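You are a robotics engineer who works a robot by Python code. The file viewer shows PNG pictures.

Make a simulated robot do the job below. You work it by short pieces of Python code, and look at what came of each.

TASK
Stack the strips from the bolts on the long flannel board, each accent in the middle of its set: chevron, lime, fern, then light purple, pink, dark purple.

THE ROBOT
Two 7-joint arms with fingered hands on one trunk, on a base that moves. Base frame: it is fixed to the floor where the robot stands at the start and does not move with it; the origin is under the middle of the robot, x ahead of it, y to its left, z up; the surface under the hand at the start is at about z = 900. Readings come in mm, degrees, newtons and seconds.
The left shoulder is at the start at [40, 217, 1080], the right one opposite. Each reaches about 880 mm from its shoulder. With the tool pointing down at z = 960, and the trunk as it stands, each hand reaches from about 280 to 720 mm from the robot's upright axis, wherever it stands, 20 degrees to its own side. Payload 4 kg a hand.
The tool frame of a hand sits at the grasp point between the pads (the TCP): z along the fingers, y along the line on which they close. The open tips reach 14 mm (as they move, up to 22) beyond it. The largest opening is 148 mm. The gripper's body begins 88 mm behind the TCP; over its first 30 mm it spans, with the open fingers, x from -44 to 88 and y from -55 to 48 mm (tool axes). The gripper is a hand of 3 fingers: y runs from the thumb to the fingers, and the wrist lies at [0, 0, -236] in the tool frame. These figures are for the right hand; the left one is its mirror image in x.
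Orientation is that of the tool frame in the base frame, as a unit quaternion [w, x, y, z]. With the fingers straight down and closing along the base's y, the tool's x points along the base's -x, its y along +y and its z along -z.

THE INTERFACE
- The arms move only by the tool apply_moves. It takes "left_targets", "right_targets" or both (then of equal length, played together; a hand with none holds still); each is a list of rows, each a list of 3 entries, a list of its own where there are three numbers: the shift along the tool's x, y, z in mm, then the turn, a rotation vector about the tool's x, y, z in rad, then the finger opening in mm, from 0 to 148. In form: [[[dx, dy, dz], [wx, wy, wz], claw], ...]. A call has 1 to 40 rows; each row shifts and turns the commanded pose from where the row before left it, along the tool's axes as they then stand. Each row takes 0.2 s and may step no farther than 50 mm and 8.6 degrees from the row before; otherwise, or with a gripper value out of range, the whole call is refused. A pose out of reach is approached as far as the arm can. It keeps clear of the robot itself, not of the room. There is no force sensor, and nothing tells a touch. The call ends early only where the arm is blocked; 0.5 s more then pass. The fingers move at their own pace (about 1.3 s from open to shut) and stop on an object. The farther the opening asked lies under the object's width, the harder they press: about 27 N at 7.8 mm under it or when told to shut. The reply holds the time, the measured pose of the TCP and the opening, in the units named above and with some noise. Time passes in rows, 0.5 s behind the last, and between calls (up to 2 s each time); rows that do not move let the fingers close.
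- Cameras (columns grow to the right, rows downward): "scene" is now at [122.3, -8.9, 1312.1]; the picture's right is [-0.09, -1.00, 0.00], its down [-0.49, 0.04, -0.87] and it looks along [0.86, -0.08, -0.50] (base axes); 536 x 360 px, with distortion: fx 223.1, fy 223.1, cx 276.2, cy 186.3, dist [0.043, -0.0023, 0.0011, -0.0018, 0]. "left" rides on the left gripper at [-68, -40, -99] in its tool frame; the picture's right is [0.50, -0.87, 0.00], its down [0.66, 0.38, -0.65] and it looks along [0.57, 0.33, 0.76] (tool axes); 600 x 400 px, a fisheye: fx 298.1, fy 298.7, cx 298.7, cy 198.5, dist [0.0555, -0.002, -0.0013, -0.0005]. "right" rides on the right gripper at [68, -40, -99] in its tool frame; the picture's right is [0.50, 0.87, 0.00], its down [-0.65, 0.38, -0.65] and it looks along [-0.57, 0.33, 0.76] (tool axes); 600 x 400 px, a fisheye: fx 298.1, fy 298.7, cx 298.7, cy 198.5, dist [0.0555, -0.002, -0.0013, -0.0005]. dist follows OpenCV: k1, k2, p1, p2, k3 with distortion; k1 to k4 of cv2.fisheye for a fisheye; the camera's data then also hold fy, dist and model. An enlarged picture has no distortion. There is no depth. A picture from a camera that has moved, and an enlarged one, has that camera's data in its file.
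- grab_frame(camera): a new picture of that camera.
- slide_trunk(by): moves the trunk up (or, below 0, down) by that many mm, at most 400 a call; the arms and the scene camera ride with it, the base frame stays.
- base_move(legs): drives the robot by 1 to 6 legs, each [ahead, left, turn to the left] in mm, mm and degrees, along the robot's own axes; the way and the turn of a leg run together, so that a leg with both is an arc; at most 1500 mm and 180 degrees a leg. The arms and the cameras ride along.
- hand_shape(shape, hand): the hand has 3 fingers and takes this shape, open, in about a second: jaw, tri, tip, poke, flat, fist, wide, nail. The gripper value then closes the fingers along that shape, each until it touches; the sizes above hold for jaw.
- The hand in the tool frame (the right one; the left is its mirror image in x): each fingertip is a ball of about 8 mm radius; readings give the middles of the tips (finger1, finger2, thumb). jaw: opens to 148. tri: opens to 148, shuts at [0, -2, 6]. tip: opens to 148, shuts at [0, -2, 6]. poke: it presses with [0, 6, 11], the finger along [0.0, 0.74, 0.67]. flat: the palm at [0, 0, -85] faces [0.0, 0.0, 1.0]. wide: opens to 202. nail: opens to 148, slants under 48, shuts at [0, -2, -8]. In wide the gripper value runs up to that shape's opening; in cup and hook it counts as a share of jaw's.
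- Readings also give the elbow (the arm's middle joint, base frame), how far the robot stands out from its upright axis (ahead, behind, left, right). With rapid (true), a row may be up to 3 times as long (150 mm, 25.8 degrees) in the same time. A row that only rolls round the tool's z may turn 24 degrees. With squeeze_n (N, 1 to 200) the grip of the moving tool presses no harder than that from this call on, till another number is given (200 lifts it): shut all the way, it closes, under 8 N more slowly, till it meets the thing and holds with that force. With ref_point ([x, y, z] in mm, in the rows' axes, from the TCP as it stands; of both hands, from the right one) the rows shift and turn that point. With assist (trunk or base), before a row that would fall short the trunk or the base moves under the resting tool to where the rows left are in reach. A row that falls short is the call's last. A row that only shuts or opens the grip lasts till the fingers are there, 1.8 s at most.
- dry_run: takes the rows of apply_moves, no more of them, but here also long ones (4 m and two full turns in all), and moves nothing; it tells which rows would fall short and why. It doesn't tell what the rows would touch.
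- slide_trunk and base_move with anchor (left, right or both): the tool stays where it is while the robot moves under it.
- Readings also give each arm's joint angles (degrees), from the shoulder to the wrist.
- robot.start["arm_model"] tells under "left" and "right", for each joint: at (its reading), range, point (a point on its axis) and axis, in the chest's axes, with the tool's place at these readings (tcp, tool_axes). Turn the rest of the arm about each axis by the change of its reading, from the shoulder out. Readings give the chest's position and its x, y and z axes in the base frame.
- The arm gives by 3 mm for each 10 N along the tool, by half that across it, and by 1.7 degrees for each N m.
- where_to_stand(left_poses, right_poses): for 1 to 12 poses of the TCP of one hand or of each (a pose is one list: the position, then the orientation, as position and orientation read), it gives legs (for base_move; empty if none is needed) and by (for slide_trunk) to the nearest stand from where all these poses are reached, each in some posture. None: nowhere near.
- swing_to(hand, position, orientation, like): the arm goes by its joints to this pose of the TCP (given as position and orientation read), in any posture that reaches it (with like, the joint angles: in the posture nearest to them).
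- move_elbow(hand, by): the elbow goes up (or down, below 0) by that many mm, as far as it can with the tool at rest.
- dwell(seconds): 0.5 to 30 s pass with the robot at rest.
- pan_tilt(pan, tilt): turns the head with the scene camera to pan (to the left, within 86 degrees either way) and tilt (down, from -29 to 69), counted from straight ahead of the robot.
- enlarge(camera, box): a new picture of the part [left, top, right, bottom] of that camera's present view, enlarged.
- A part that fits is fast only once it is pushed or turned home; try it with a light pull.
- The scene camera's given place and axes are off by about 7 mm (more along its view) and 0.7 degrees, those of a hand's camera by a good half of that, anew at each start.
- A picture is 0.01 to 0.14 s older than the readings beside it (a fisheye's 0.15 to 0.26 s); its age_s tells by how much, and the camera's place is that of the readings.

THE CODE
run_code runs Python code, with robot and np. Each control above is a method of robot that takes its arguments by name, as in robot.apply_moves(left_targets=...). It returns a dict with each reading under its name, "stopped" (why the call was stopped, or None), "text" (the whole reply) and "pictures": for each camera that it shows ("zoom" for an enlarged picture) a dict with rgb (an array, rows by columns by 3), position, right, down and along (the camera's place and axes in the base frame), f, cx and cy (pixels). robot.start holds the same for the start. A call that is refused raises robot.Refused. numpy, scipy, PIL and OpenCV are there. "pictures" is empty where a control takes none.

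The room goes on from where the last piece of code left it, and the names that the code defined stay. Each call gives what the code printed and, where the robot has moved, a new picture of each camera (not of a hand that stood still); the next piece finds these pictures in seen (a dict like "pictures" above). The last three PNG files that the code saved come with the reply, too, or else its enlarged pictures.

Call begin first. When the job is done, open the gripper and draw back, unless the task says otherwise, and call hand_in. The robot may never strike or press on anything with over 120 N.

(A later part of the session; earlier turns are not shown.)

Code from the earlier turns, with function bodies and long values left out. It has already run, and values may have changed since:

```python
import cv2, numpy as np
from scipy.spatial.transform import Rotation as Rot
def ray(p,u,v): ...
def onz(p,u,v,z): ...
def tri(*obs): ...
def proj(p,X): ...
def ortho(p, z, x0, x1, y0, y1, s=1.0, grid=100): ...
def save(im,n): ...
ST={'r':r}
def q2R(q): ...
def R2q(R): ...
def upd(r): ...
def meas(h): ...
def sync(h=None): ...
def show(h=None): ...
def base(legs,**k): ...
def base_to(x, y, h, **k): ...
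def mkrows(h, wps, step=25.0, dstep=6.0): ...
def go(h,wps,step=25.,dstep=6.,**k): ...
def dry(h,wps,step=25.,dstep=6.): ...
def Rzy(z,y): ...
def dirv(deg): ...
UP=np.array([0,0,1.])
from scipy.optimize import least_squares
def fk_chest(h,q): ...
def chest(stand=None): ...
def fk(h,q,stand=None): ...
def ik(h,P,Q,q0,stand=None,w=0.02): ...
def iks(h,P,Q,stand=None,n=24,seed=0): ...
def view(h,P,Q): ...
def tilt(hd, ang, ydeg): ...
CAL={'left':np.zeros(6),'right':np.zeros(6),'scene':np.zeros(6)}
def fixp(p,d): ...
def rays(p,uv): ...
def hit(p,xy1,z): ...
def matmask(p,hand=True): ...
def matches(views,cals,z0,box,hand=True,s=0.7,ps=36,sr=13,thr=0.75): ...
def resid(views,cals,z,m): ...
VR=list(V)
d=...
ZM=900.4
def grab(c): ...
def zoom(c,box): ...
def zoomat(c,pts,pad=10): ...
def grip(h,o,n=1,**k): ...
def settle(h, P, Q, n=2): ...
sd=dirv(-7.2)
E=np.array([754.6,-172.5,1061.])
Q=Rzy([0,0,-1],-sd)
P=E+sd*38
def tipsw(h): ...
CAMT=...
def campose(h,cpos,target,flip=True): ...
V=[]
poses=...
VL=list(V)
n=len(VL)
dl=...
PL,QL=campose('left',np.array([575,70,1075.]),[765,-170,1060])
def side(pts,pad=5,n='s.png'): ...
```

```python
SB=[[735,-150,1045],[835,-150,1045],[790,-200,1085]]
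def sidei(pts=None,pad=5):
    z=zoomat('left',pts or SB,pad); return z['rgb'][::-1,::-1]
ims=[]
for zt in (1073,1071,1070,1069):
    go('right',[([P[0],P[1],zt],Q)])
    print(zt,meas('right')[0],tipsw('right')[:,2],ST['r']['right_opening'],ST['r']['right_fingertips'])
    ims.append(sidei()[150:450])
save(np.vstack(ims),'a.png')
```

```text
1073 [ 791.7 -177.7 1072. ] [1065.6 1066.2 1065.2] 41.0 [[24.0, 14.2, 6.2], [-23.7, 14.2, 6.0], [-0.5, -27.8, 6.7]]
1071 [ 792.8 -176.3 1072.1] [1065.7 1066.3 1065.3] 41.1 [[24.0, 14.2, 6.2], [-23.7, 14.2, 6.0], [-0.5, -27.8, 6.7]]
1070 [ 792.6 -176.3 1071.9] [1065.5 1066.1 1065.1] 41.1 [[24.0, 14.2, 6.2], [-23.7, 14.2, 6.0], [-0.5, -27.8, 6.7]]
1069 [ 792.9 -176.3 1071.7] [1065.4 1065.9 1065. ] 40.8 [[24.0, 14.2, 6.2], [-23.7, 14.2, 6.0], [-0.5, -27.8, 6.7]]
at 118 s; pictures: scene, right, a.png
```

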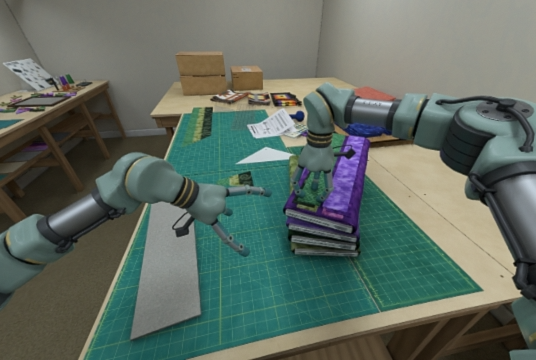

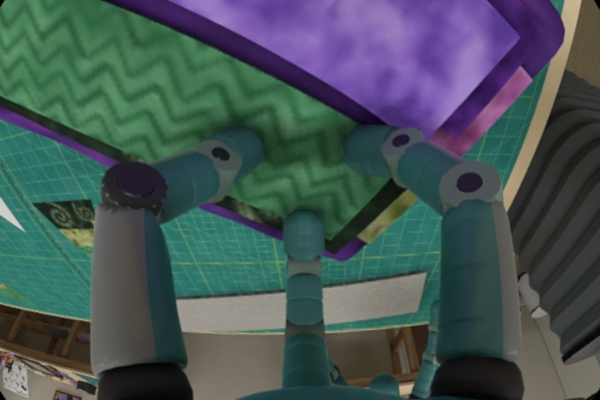

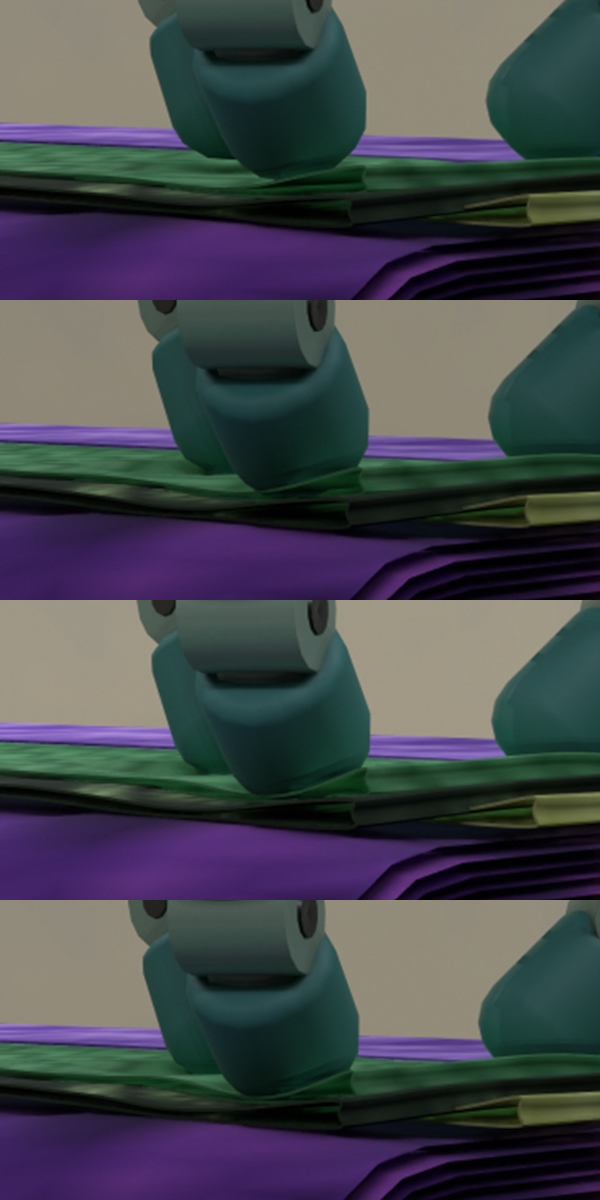

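```python
go('right',[([P[0],P[1],1070.5],Q)])
ims=[];ims2=[]
for o in (32,24,16,8):
    r=grip('right',o,2); print(o,meas('right')[0],tipsw('right')[:,2],r['right_opening'],r['right_fingertips'])
    ims.append(sidei()[120:420]); ims2.append(cv2.resize(zoom('right',[200,90,420,270])['rgb'],(400,300)))
save(np.hstack([np.vstack(ims),np.vstack(ims2)]),'a.png')
```

```text
32 [ 793.  -176.2 1071.7] [1065.4 1066.2 1065.7] 32.2 [[21.2, 11.8, 6.2], [-21.9, 12.8, 5.8], [0.2, -25.2, 5.9]]
24 [ 793.6 -176.6 1068.7] [1068.8 1070.  1067.1] 22.6 [[4.7, 2.8, -0.1], [-4.2, 3.5, -1.3], [0.3, -11.4, 1.5]]
16 [ 792.  -177.5 1069.8] [1066.9 1067.  1065. ] 14.1 [[5.9, 3.3, 2.9], [-6.4, 3.4, 2.9], [0.1, -12.1, 4.7]]
8 [ 792.1 -177.5 1069.5] [1066.4 1067.5 1065.4] 11.4 [[5.4, 3.6, 3.1], [-3.2, 4.3, 2.0], [-0.1, -11.1, 4.0]]
at 124 s; pictures: scene, right, a.png
```

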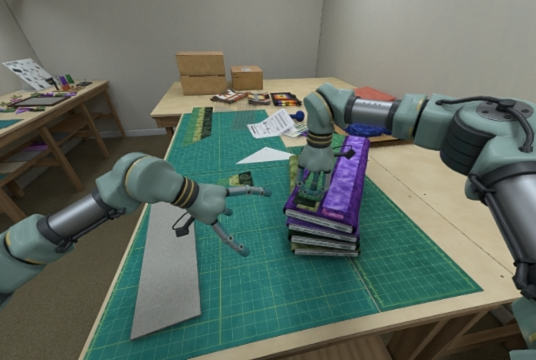

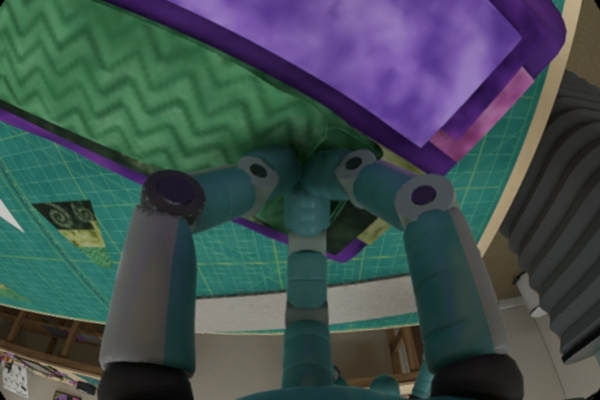

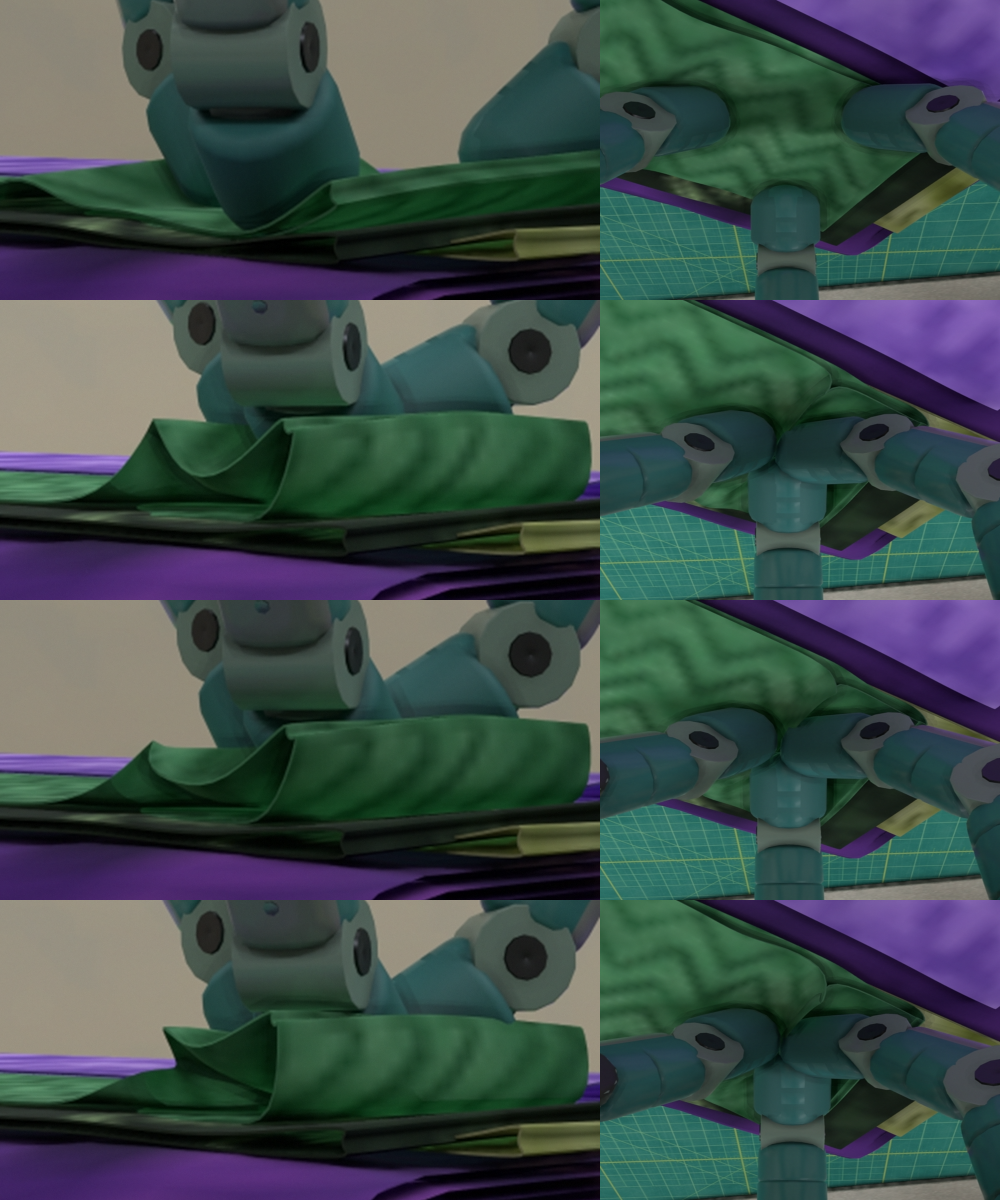

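```python
r=grip('right',0,2); print(meas('right')[0],r['right_opening'],r['right_fingertips'])
ims=[];ims2=[]
SB2=[[725,-150,1045],[865,-150,1045],[790,-200,1110]]
for zt in (1078,1090,1105):
    r=go('right',[([P[0],P[1],zt],Q)],step=6); print(meas('right')[0],r['right_opening'],r['right_fingertips'])
    ims.append(sidei(SB2)[100:450]); ims2.append(cv2.resize(zoom('right',[160,60,460,320])['rgb'],(400,350)))
save(np.hstack([np.vstack(ims),np.vstack(ims2)]),'a.png')
```

```text
[ 792.2 -177.5 1069.6] 10.7 [[5.4, 3.6, 3.1], [-2.0, 3.7, 2.0], [0.2, -9.6, 3.4]]
[ 792.4 -176.  1075.2] 10.7 [[5.4, 3.6, 3.1], [-1.6, 2.9, 2.9], [0.2, -9.6, 3.4]]
[ 792.5 -177.5 1088.9] 10.7 [[5.4, 3.6, 3.1], [-1.6, 2.9, 2.9], [0.2, -9.6, 3.4]]
[ 793.4 -177.6 1103.5] 10.7 [[5.4, 3.6, 3.1], [-1.6, 2.9, 2.9], [0.2, -9.6, 3.4]]
at 127 s; pictures: scene, right, a.png
```

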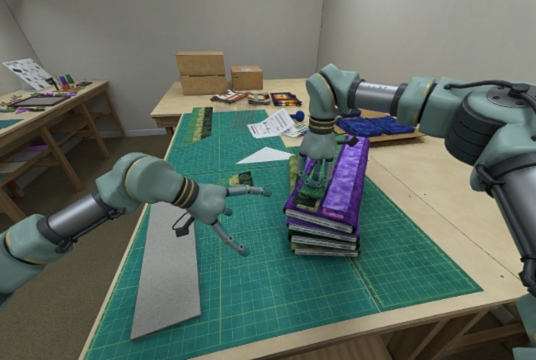

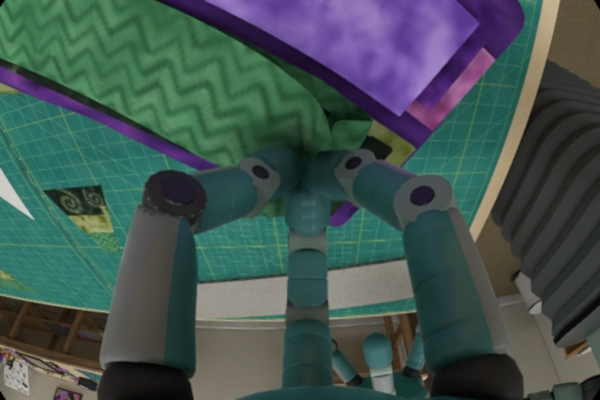

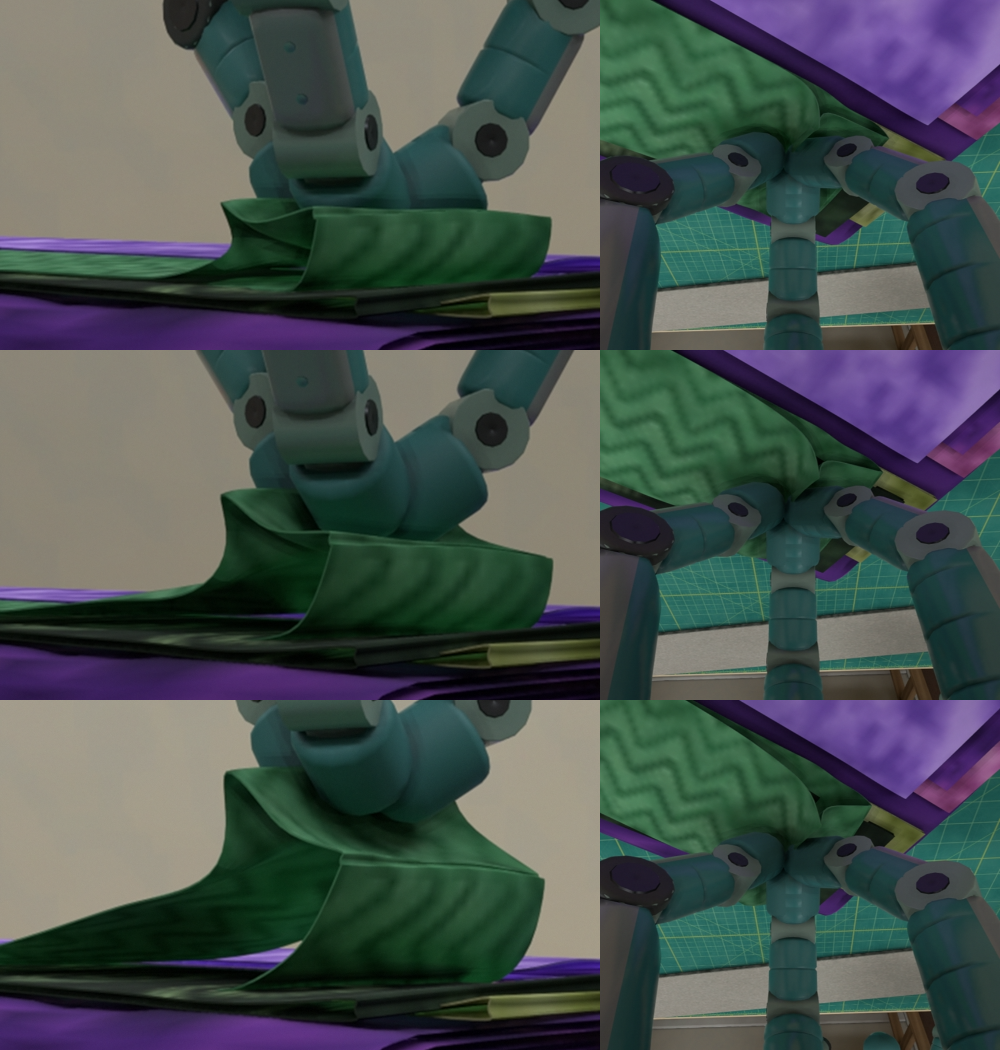

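```python
ims=[];ims2=[]
SB2=[[725,-150,1045],[905,-150,1045],[790,-200,1110]]
def rec():
    a=sidei(SB2); ims.append(a[150:420]); ims2.append(cv2.resize(zoom('right',[120,40,520,320])['rgb'],(386,270)))
def flush(n='a.png'):
    save(np.hstack([np.vstack(ims),np.vstack(ims2)]),n); ims.clear(); ims2.clear()
P2=P+sd*38
go('right',[([*(P+sd*20)[:2],1098],Q),([*P2[:2],1085],Q)],step=6); rec()
go('right',[([*P2[:2],1078],Q)],step=6); rec()
r=grip('right',24,3); print(r['right_fingertips']); rec()
go('right',[([*P2[:2],1115],Q)],step=8); rec()
flush()
```

```text
[[17.5, 10.1, 6.3], [-17.4, 9.5, 6.1], [0.2, -19.7, 6.2]]
at 135 s; pictures: scene, right, a.png
```

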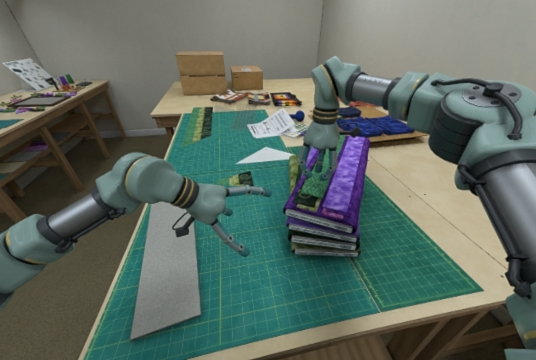

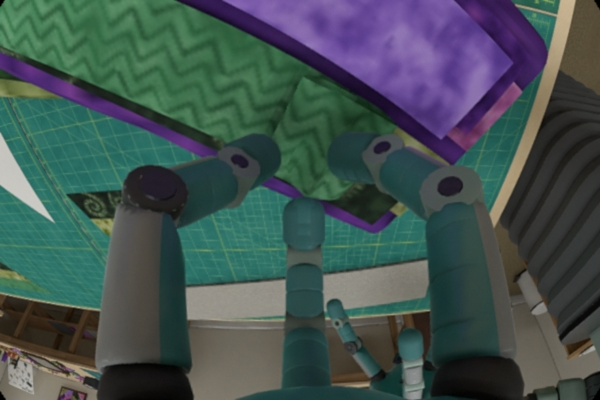

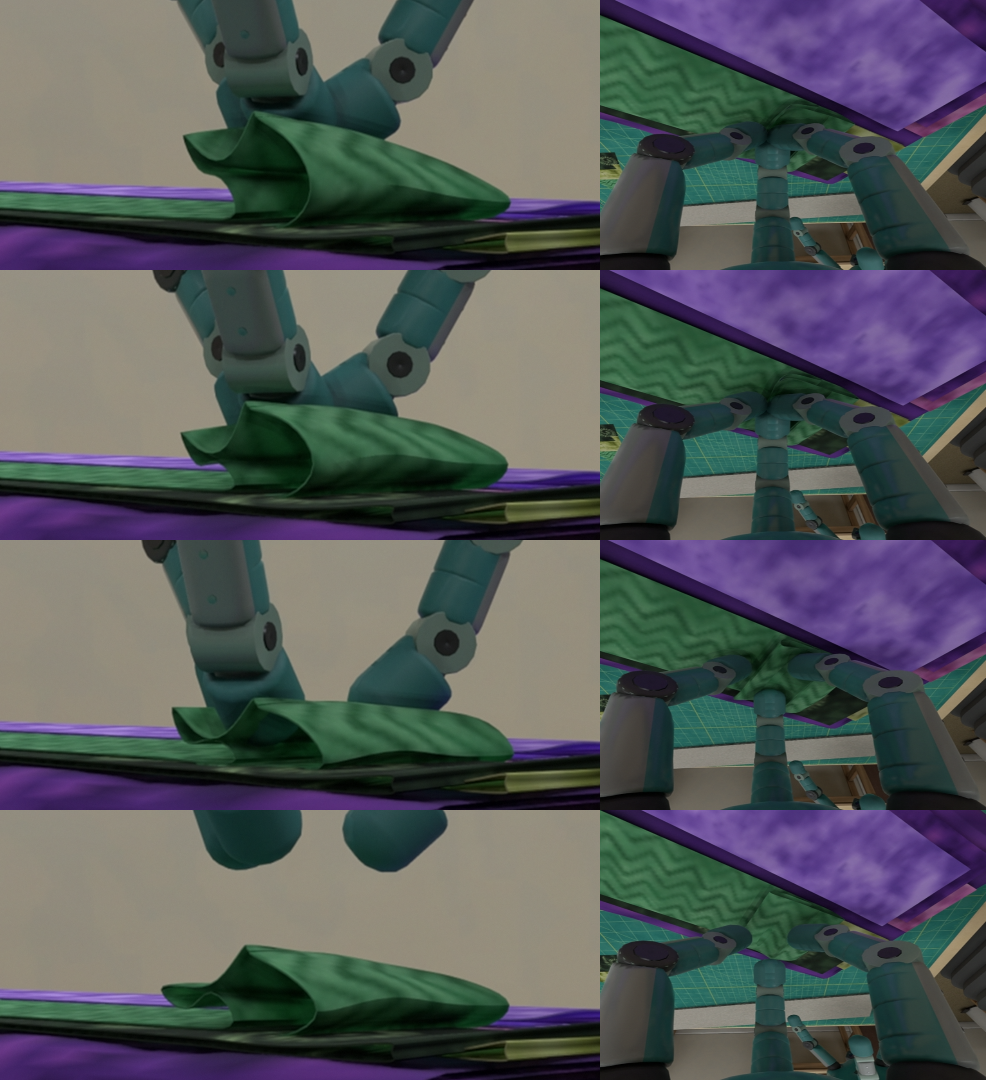

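```python
go('right',[([800,-230,1140],Q,130)],step=20); robot.dwell(seconds=.5)
box=[[740,-130,1060],[740,-215,1060],[900,-140,1060],[900,-230,1060],[830,-180,1085]]
zr1=zoomat('right',box,8); zs1=zoomat('scene',box,3); zl1=side(box,5)
```

```text
at 137 s; pictures: scene, right, s.png
```

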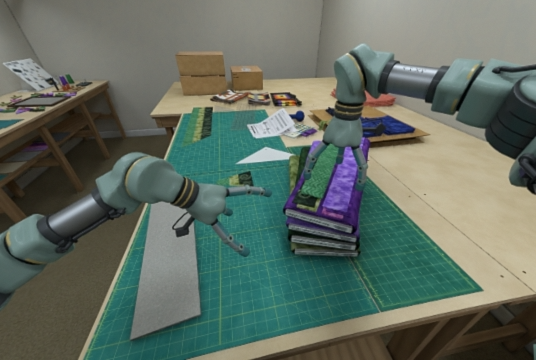

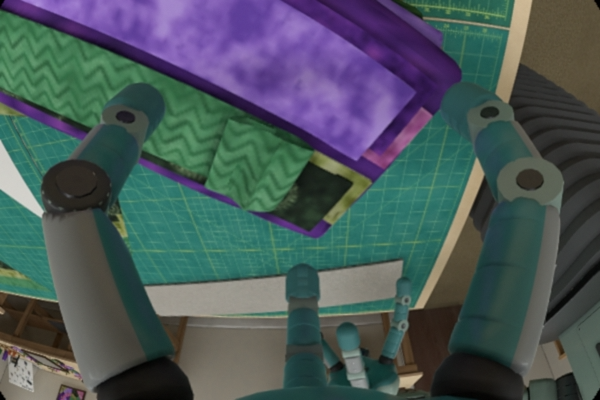

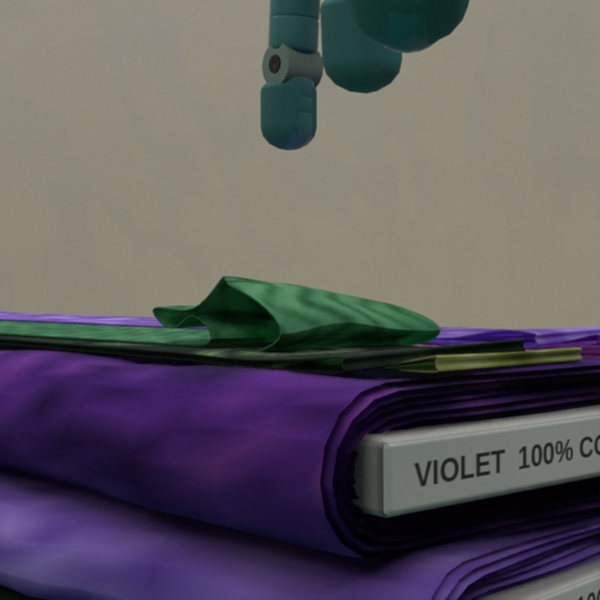

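```python
save(zr1['rgb'],'a.png'); save(zs1['rgb'],'b.png')
```

```text
at 137 s; pictures: a.png, b.png
```

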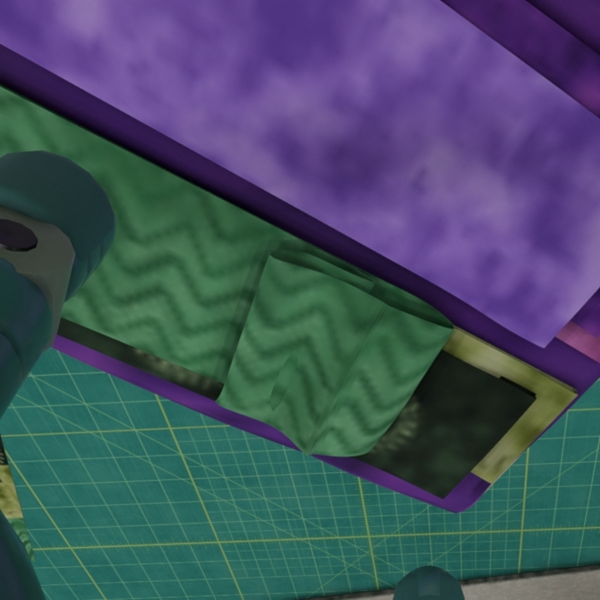

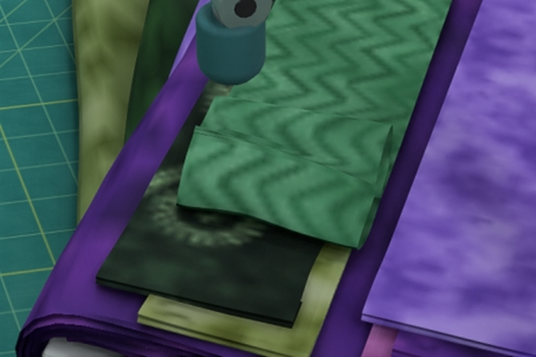

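```python
cL=tri((zr1,309,454),(zs1,195,127),(zl1,599-222,599-277)); cR=tri((zr1,383,307),(zs1,378,172)); print(cL,cR)
print(tri((zr1,452,326),(zs1,361,247)), tri((zr1,271,255),(zs1,391,125)), tri((zr1,218,399),(zs1,216,98)))
C=(cL[0]+cR[0])/2; print(C,(C-E)@sd,(C-E)@dirv(82.8))
```

```text
(array([ 811.2, -148.6, 1076. ]), [1.5, 0.6, 1.9]) (array([ 806.6, -211.3, 1071.2]), [1.0, 1.0])
(array([ 781.2, -208.3, 1059.8]), [0.1, 0.1]) (array([ 841.4, -213.1, 1067.3]), [0.4, 0.4]) (array([ 845.2, -152.5, 1065.6]), [0.4, 0.4])
[ 808.9 -180.  1073.6] 54.815709301977165 -0.6037130572131562
at 137 s; pictures: none, as the robot has not moved
```

```python
P=E+sd*49; P[2]=1110
go('right',[(P+UP*10,Q,32)],step=15); grip('right',32,3); go('right',[(P,Q)]); settle('right',P,Q); print(ST['r']['right_fingertips'])
go('right',[([P[0],P[1],1080],Q)],step=8); rec()
go('right',[([P[0],P[1],1071],Q)],step=3); print(meas('right')[0]); rec()
r=grip('right',0,2); print(meas('right')[0],r['right_opening'],r['right_fingertips']); rec()
r=go('right',[([P[0],P[1],1110],Q)],step=6); print(meas('right')[0],r['right_opening'],r['right_fingertips']); rec()
flush()
```

```text
[[19.7, 12.4, 6.3], [-19.2, 12.1, 5.6], [0.3, -23.6, 6.0]]
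[ 803.1 -180.  1070.6]
[ 802.6 -179.6 1070.9] 10.1 [[12.2, 6.6, 6.2], [-13.0, 6.3, 7.1], [0.1, -14.7, 5.4]]
[ 802.  -179.3 1109.9] 0.1 [[2.9, 6.1, 5.7], [-4.8, 5.7, 5.3], [0.1, -7.4, 5.6]]
at 147 s; pictures: scene, right, a.png
```

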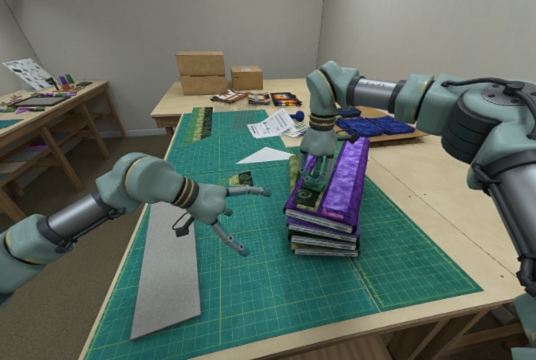

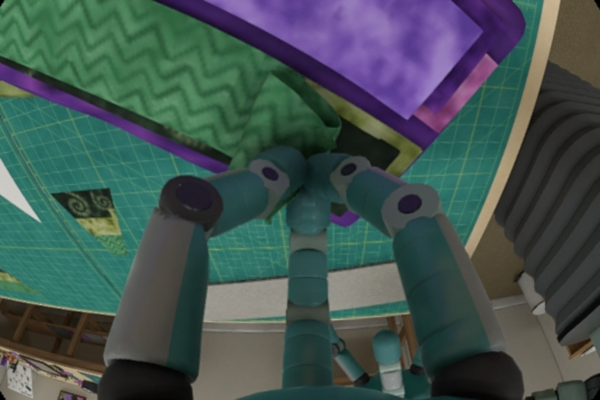

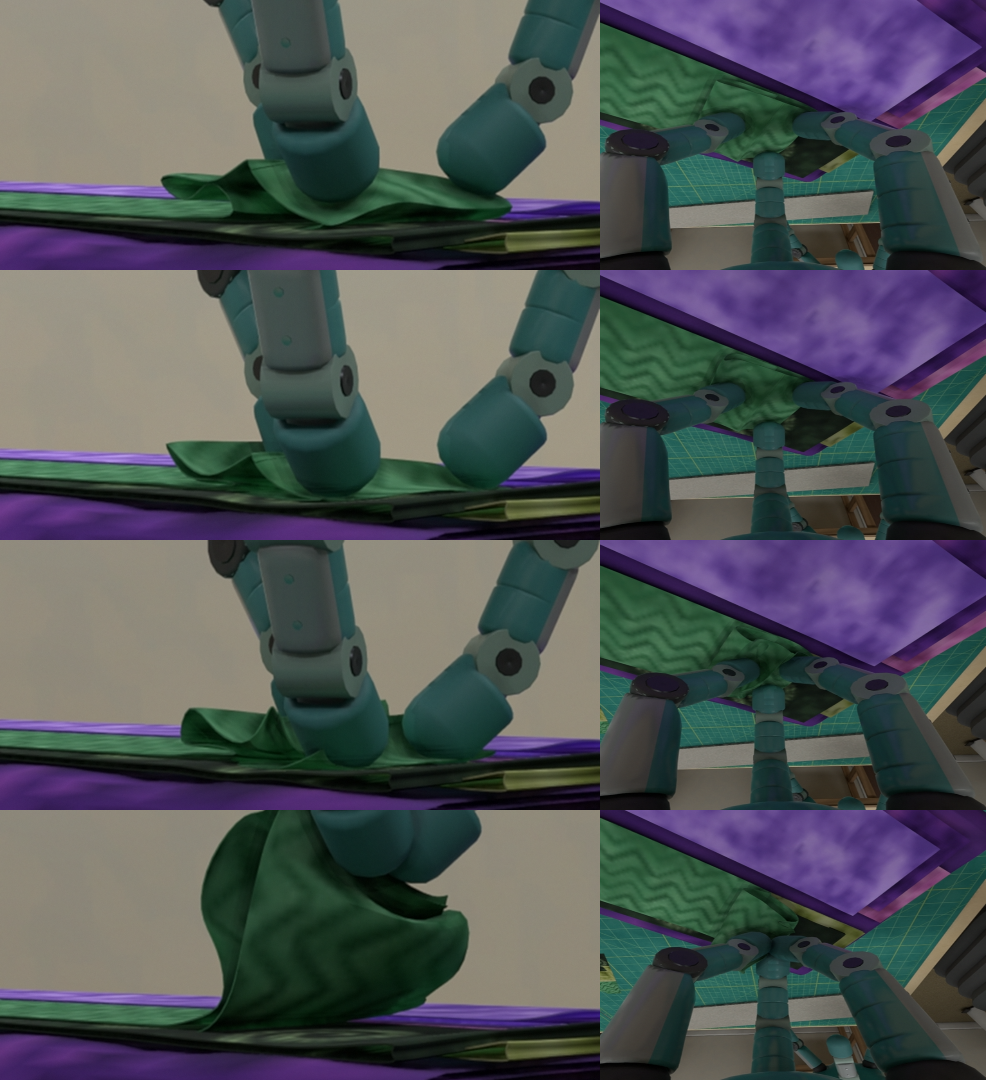

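```python
r=go('right',[([P[0]+10,P[1]-1,1160],Q)],step=8); print(meas('right')[0],r['right_opening'],r['right_fingertips'])
box=[[760,-130,1050],[760,-215,1050],[900,-140,1060],[900,-230,1060],[810,-180,1180]]
zs1=zoomat('scene',box,3); zl1=side(box,5); save(zs1['rgb'],'b.png')
```

```text
[ 812.3 -181.1 1158.9] 0.1 [[2.9, 6.1, 5.7], [-4.8, 5.7, 5.3], [-0.5, -8.3, 6.0]]
at 151 s; pictures: scene, right, s.png, b.png
```

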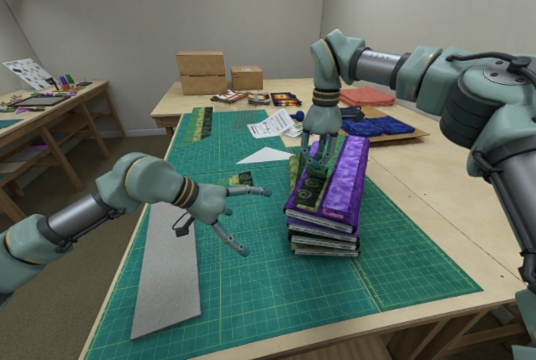

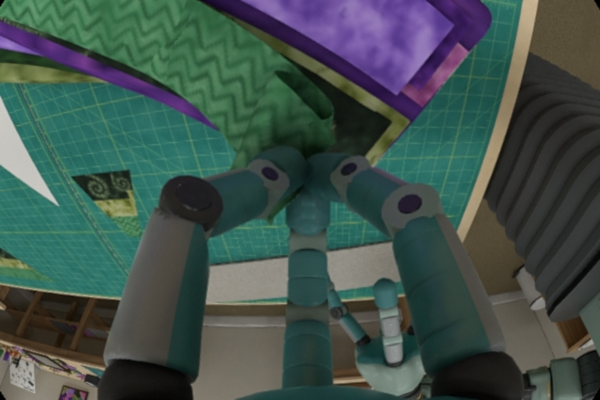

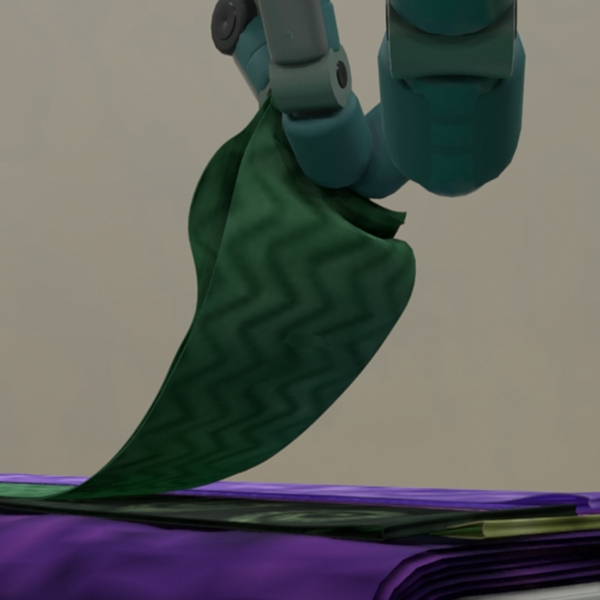

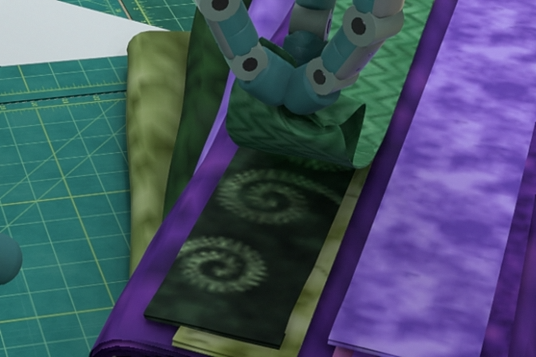

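```python
TC=np.array([320,200.]); TU=dirv(25.5)[:2]; TV=dirv(-64.5)[:2]
def uv2xy(u,v): return TC+u*TU+v*TV
BN=np.array([443,83.5,0]); BD=dirv(34.06); BL=603; BC=dirv(124.06)
def toolq(d,ang): # thumb on the far side (along d), tilted forward by ang
    return Rot.from_rotvec(np.cross([0,0,-1.],d)*np.radians(ang))*Rzy([0,0,-1],-d)
def path_ok(h,poses,stand,q0):
    q=np.array(q0,float); ms=[]; qs=[]
    for P_,Q_ in poses:
        q,e,m_=ik(h,P_,Q_,q,stand); ms.append(m_ if e<3 else -e); qs.append(q)
    return min(ms),qs
lift=[(np.array([812,-181,1260])+t*np.array([118,-15,350]),toolq(sd,75*t)) for t in np.linspace(0,1,8)]
mm,qs=path_ok('right',lift,(165.5,-235.4,24.5,1330),ST['r']['right_joint angles']); print(mm); print(np.array(qs))
lay=[(BN+BD*(565-525*t)+UP*(1440-515*t),toolq(BD,60-35*t)) for t in np.linspace(0,1,8)]
for u in (380,450,520,600):
  for hd in (-64.5,-45,-25):
    for zc in (1230,1330):
        st=(*uv2xy(u,-340),hd,zc); mm,q2=path_ok('right',lay,st,[110,30,-100,80,-90,60,30]); print(u,hd,zc,round(mm),q2[0],q2[-1])
```

```text
21.59292200760396
[[ 114.6   23.8 -110.9   58.3 -103.3  114.5   24.9]
 [ 120.2   23.5 -111.6   61.3 -108.2  112.1   28.4]
 [ 125.1   22.8 -112.5   63.2 -113.2  109.6   31.2]
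 [ 129.2   21.8 -113.5   64.2 -118.4  106.7   33.5]
 [ 132.5   20.8 -114.5   64.5 -123.9  103.3   35.8]
 [ 134.9   19.8 -115.4   64.1 -129.7   99.1   38.2]
 [ 136.3   18.9 -116.3   62.8 -135.9   94.1   40.9]
 [ 136.8   17.9 -117.    60.3 -142.4   88.2   44. ]]
380 -64.5 1230 22 [117.4  -0.8 -67.3  64.6 -70.9  75.2 -42.7] [ 84.2  56.5 -98.7  90.  -91.3  79.5 -94.7]
380 -64.5 1330 27 [107.1   4.  -71.2  82.2 -75.5  62.3 -33.8] [  73.9   52.1 -101.1   81.7  -88.4   68.   -98.2]
380 -45 1230 24 [119.7  22.9 -73.   84.7 -75.   69.2 -24.8] [  85.4   86.9 -102.9  104.3  -90.8   74.   -90.9]
380 -45 1330 21 [111.3  28.1 -77.3 100.4 -80.1  56.  -15.8] [  72.7   80.2 -107.5   96.3  -82.5   55.3  -93.6]
380 -25 1230 13 [128.3  46.1 -80.1 100.5 -79.9  70.2 -11.4] [ 100.1  120.5 -111.5  110.4  -99.7   85.   -98. ]
380 -25 1330 8 [120.7  52.6 -84.6 116.1 -85.8  56.6  -1.8] [  97.6  112.7 -131.9  102.4  -87.5   58.3  -98.5]
450 -64.5 1230 33 [115.9   9.6 -66.3  74.7 -69.9  76.9 -42. ] [  82.8   60.7  -96.7   82.   -91.2   86.2 -108.7]
450 -64.5 1330 36 [105.9  14.3 -69.8  91.  -73.7  64.5 -34.9] [  71.8   55.8  -97.8   73.3  -86.8   74.7 -112.6]
450 -45 1230 26 [119.9  32.8 -71.2  92.4 -72.8  72.3 -26.1] [  84.5   91.3 -102.3   95.6  -88.3   80.1 -106.4]
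450 -45 1330 21 [111.1  38.5 -75.1 108.  -76.8  59.  -18.9] [  70.3   84.1 -106.3   87.5  -75.7   60.7 -110.6]
450 -25 1230 17 [130.6  55.3 -77.8 106.1 -77.1  75.6 -14.4] [ 102.2  124.4 -109.7   99.6 -102.    95.1 -114.8]
450 -25 1330 10 [122.4  63.1 -81.9 122.  -80.8  61.5  -7.4] [ 103.   118.7 -130.9   91.6  -89.1   71.3 -115.7]
520 -64.5 1230 42 [114.8  19.  -65.1  81.  -68.1  80.6 -44.4] [  81.9   62.5  -95.6   70.5  -91.7   93.6 -124.1]
520 -64.5 1330 37 [104.6  24.1 -68.   96.9 -71.   68.4 -38.8] [  70.    56.9  -95.2   60.7  -86.    82.9 -128.5]
520 -45 1230 29 [120.1  42.3 -69.4  97.3 -69.9  77.1 -30. ] [  84.6   93.3 -103.    83.8  -86.9   87.1 -122.3]
520 -45 1330 22 [110.7  48.9 -72.5 112.9 -72.1  63.5 -25.1] [  68.6   85.4 -106.8   75.3  -69.4   67.8 -127.9]
520 -25 1230 20 [133.2  64.1 -75.6 109.  -74.3  82.9 -19.6] [ 103.9  125.4 -108.    86.  -105.7  104.6 -131.8]
520 -25 1330 12 [124.9  73.7 -79.5 125.1 -74.8  68.4 -15.8] [ 108.3  121.3 -129.8   77.6  -92.8   84.  -132.6]
600 -64.5 1230 27 [114.   29.  -64.1  84.5 -65.9  87.1 -50.1] [  81.5   60.4  -96.3   50.3  -93.5  104.  -145.2]
600 -64.5 1330 19 [103.4  34.8 -65.9 100.2 -67.2  74.8 -46.4] [  68.7   52.3  -94.2   35.2  -86.7   96.3 -152.7]
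600 -45 1230 30 [121.1  52.6 -68.1  99.4 -66.4  84.7 -37.3] [  84.6   91.9 -105.2   65.4  -86.    96.3 -142.2]
600 -45 1330 22 [111.1  60.7 -70.9 115.1 -65.6  70.6 -35.4] [  65.1   82.7 -108.6   54.8  -62.4   79.3 -149.7]
600 -25 1230 19 [137.   73.2 -73.5 108.9 -72.4  94.2 -27.6] [ 104.9  122.3 -107.5   65.3 -110.4  114.  -153. ]
600 -25 1330 16 [129.6  85.2 -78.3 125.  -69.4  80.  -27.4] [ 116.6  119.5 -131.2   54.7  -98.9   98.3 -154.8]
at 151 s; pictures: none, as the robot has not moved
```

```python
r=upd(robot.slide_trunk(by=100)); sync(); show()
r=go('right',[lift[3]],step=10,dstep=3); show('right')
a=grab('scene'); b=grab('left')
save(np.hstack([cv2.resize(a['rgb'],(596,400)),b['rgb'][::-1,::-1]]),'a.png')
```

```text
left [ 653.3  -28.1 1163.9] z [0.451, -0.566, -0.69] y [-0.462, -0.809, 0.362] op 147.8 err [0. 0. 0.] J [70.8, 30.4, -61.7, 104.8, -117.8, 77.1, 89.8] elb [331.2, 263.2, 1232.1]
right [ 812.7 -179.6 1257.4] z [0.002, 0.001, -1.0] y [-0.991, 0.134, -0.001] op 0.1 err [0. 0. 0.] J [115.9, 25.1, -111.5, 61.0, -102.6, 113.5, 27.0] elb [629.9, -399.1, 1471.7]
base [165.5, -235.4, 24.5] chest [172.9, -230.4, 1329.0] t 154.6
right [ 862.5 -189.4 1412.4] z [0.529, -0.069, -0.846] y [-0.839, 0.106, -0.534] op 0.1 err [-0.1 -2.   2.4] J [131.4, 22.6, -114.9, 65.9, -117.3, 106.6, 33.9] elb [584.6, -404.1, 1550.8]
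base [165.5, -235.4, 24.5] chest [172.4, -230.3, 1328.8] t 158.7
at 159 s; pictures: scene, right, left, a.png
```

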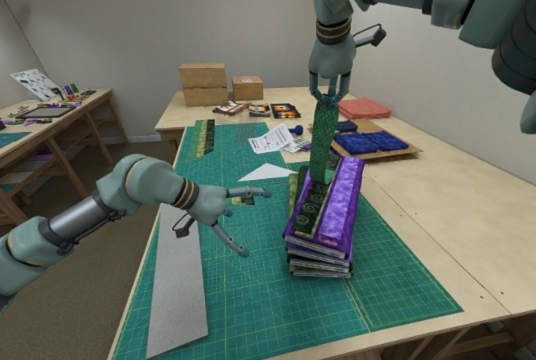

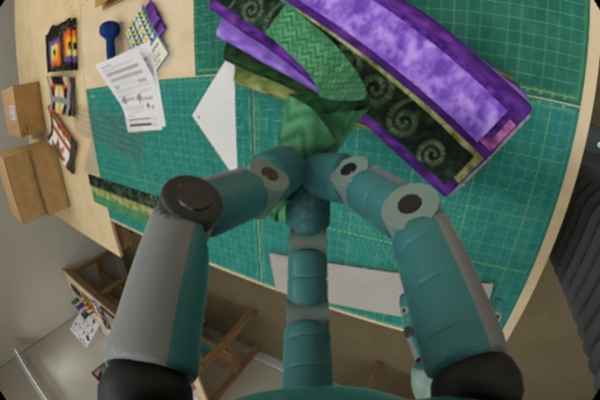

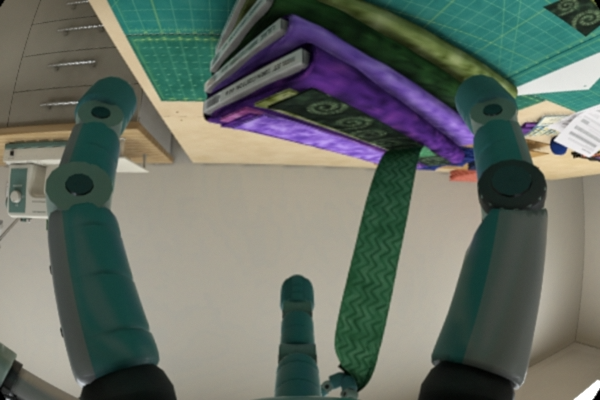

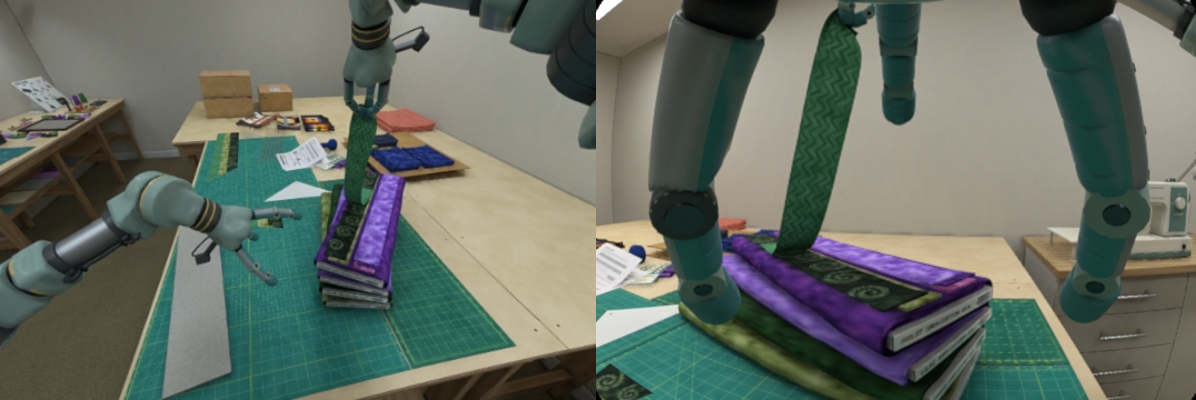

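```python
r=go('right',[lift[5],lift[7]],step=10,dstep=3); show('right')
upd(robot.pan_tilt(pan=-15,tilt=12)); robot.dwell(seconds=1.5)
p=meas('right')[0]
a=zoomat('scene',[p+[0,60,30],p+[0,-60,-560]],10); b=grab('left')
save(a['rgb'],'a.png'); save(b['rgb'][::-1,::-1].copy(),'b.png')
```

```text
right [ 929.1 -196.  1611.2] z [0.958, -0.122, -0.261] y [-0.26, 0.025, -0.965] op 0.1 err [-0.9  0.   1.2] J [138.8, 18.4, -118.4, 61.6, -141.1, 88.2, 44.0] elb [553.5, -392.2, 1586.1]
base [165.5, -235.4, 24.5] chest [171.6, -229.8, 1328.5] t 163.6
at 166 s; pictures: scene, right, a.png, b.png
```

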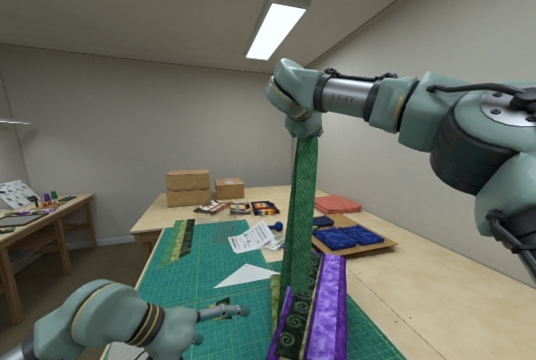

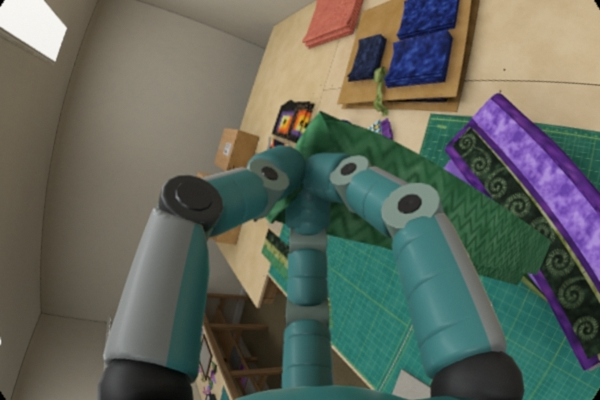

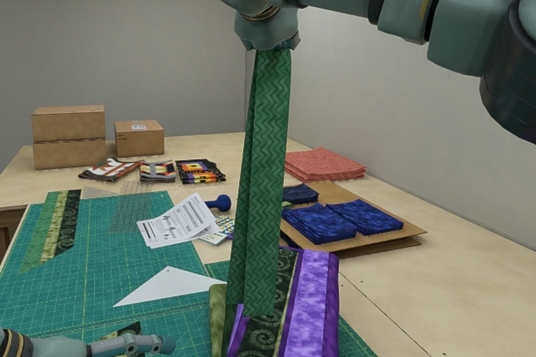

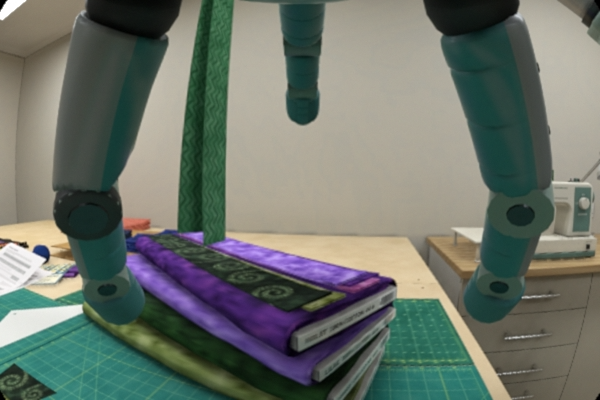

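```python
PL,QL=campose('left',np.array([590,110,1300.]),[930,-195,1330]); print(dry('left',[(PL,QL)]))
go('left',[(PL,QL)]); robot.dwell(seconds=3)
p=meas('right')[0]
a=zoomat('scene',[p+[0,70,-430],p+[0,-60,-560]],5); b=zoomat('left',[p+[50,50,-430],p+[-50,-50,-560]],5); c=zoomat('left',[p+[50,50,40],p+[-50,-50,-110]],5); g=grab('left')
save(a['rgb'],'a.png'); save(np.hstack([b['rgb'][::-1,::-1],c['rgb'][::-1,::-1]]),'b.png'); save(g['rgb'][::-1,::-1].copy(),'c.png')
```

```text
every row is in reach
left fingertips at the last pose, as now bent (base frame): [[621.0, -16.0, 1268.0], [723.0, -13.0, 1366.0], [716.0, 89.0, 1268.0]]
at 173 s; pictures: scene, left, a.png, b.png, c.png
```

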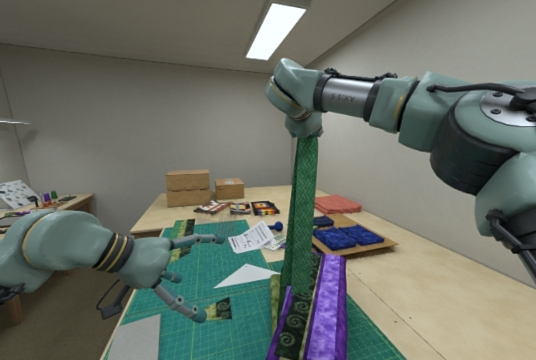

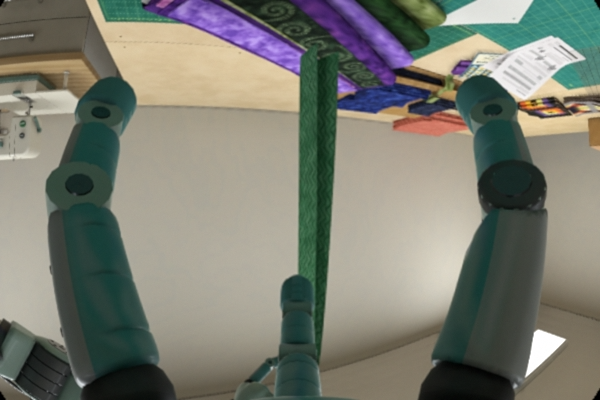

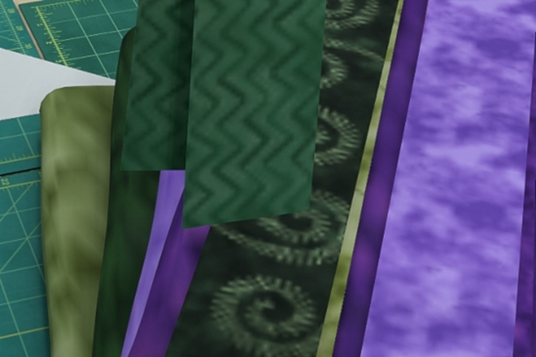

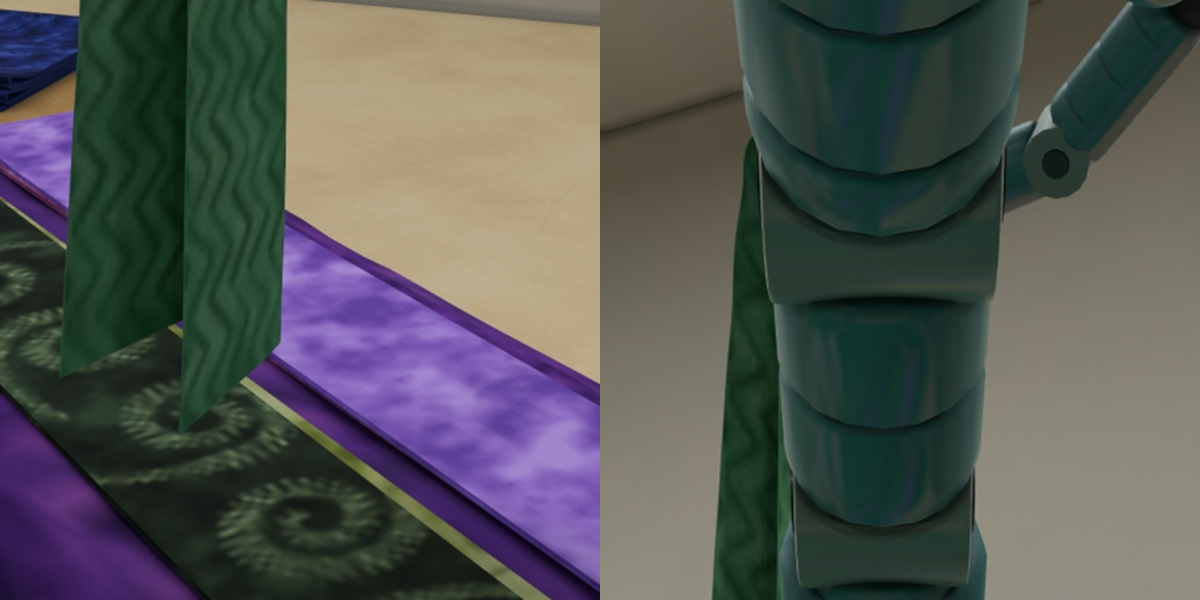

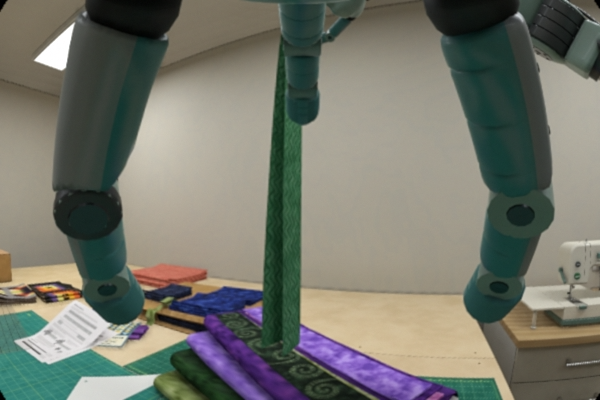

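```python
def fl(z,u,v): H,W=z['rgb'].shape[:2]; return (z,W-1-u,H-1-v)
A1=tri((a,183,227),fl(b,180,432)); A2=tri((a,309,210),fl(b,280,343)); B1=tri((a,121,170),fl(b,61,377))
print(A1,A2,B1,meas('right')[0]); print(np.linalg.norm(A1[0]-A2[0]),np.degrees(np.arctan2(*(A1[0]-A2[0])[1::-1])))
print(onz(*fl(b,180,322),B1[0][2]), onz(a,185,170,B1[0][2]))
```

```text
(array([ 925. , -152.4, 1092.5]), [0.7, 0.7]) (array([ 950.9, -208.7, 1089.6]), [1.4, 1.4]) (array([ 934.2, -122.5, 1111.8]), [0.7, 0.7]) [ 929.  -195.9 1611.3]
62.04555637072675 114.645998113707
[ 941.6 -164.4 1111.8] [ 937.7 -151.8 1111.8]
at 173 s; pictures: none, as the robot has not moved
```

```python
PL,QL=campose('left',np.array([700,60,1480.]),[930,-195,1600]); print(dry('left',[(PL,QL)]))
```

```text
every row is in reach
left fingertips at the last pose, as now bent (base frame): [[721.0, -73.0, 1477.0], [803.0, -59.0, 1592.0], [826.0, 22.0, 1478.0]]
at 175 s; pictures: scene
```

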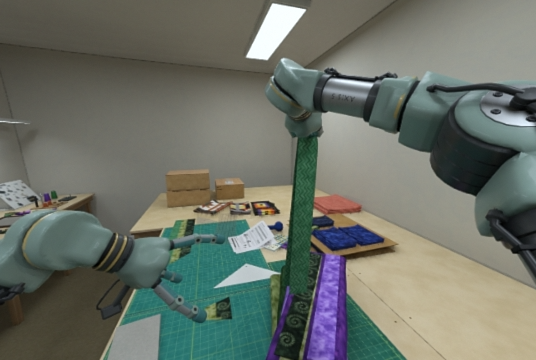

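```python
PL,QL=campose('left',np.array([720,90,1480.]),[930,-195,1590])
go('left',[(PL,QL)]); robot.dwell(seconds=3)
p=meas('right')[0]
c=zoomat('left',[p+[50,50,40],p+[-50,-50,-110]],5); a=zoomat('scene',[p+[0,70,-430],p+[0,-60,-560]],5)
save(c['rgb'][::-1,::-1].copy(),'a.png'); save(a['rgb'],'b.png'); z=zoom('right',[220,80,440,260]); save(z['rgb'],'c.png')
```

```text
at 183 s; pictures: scene, left, a.png, b.png, c.png
```

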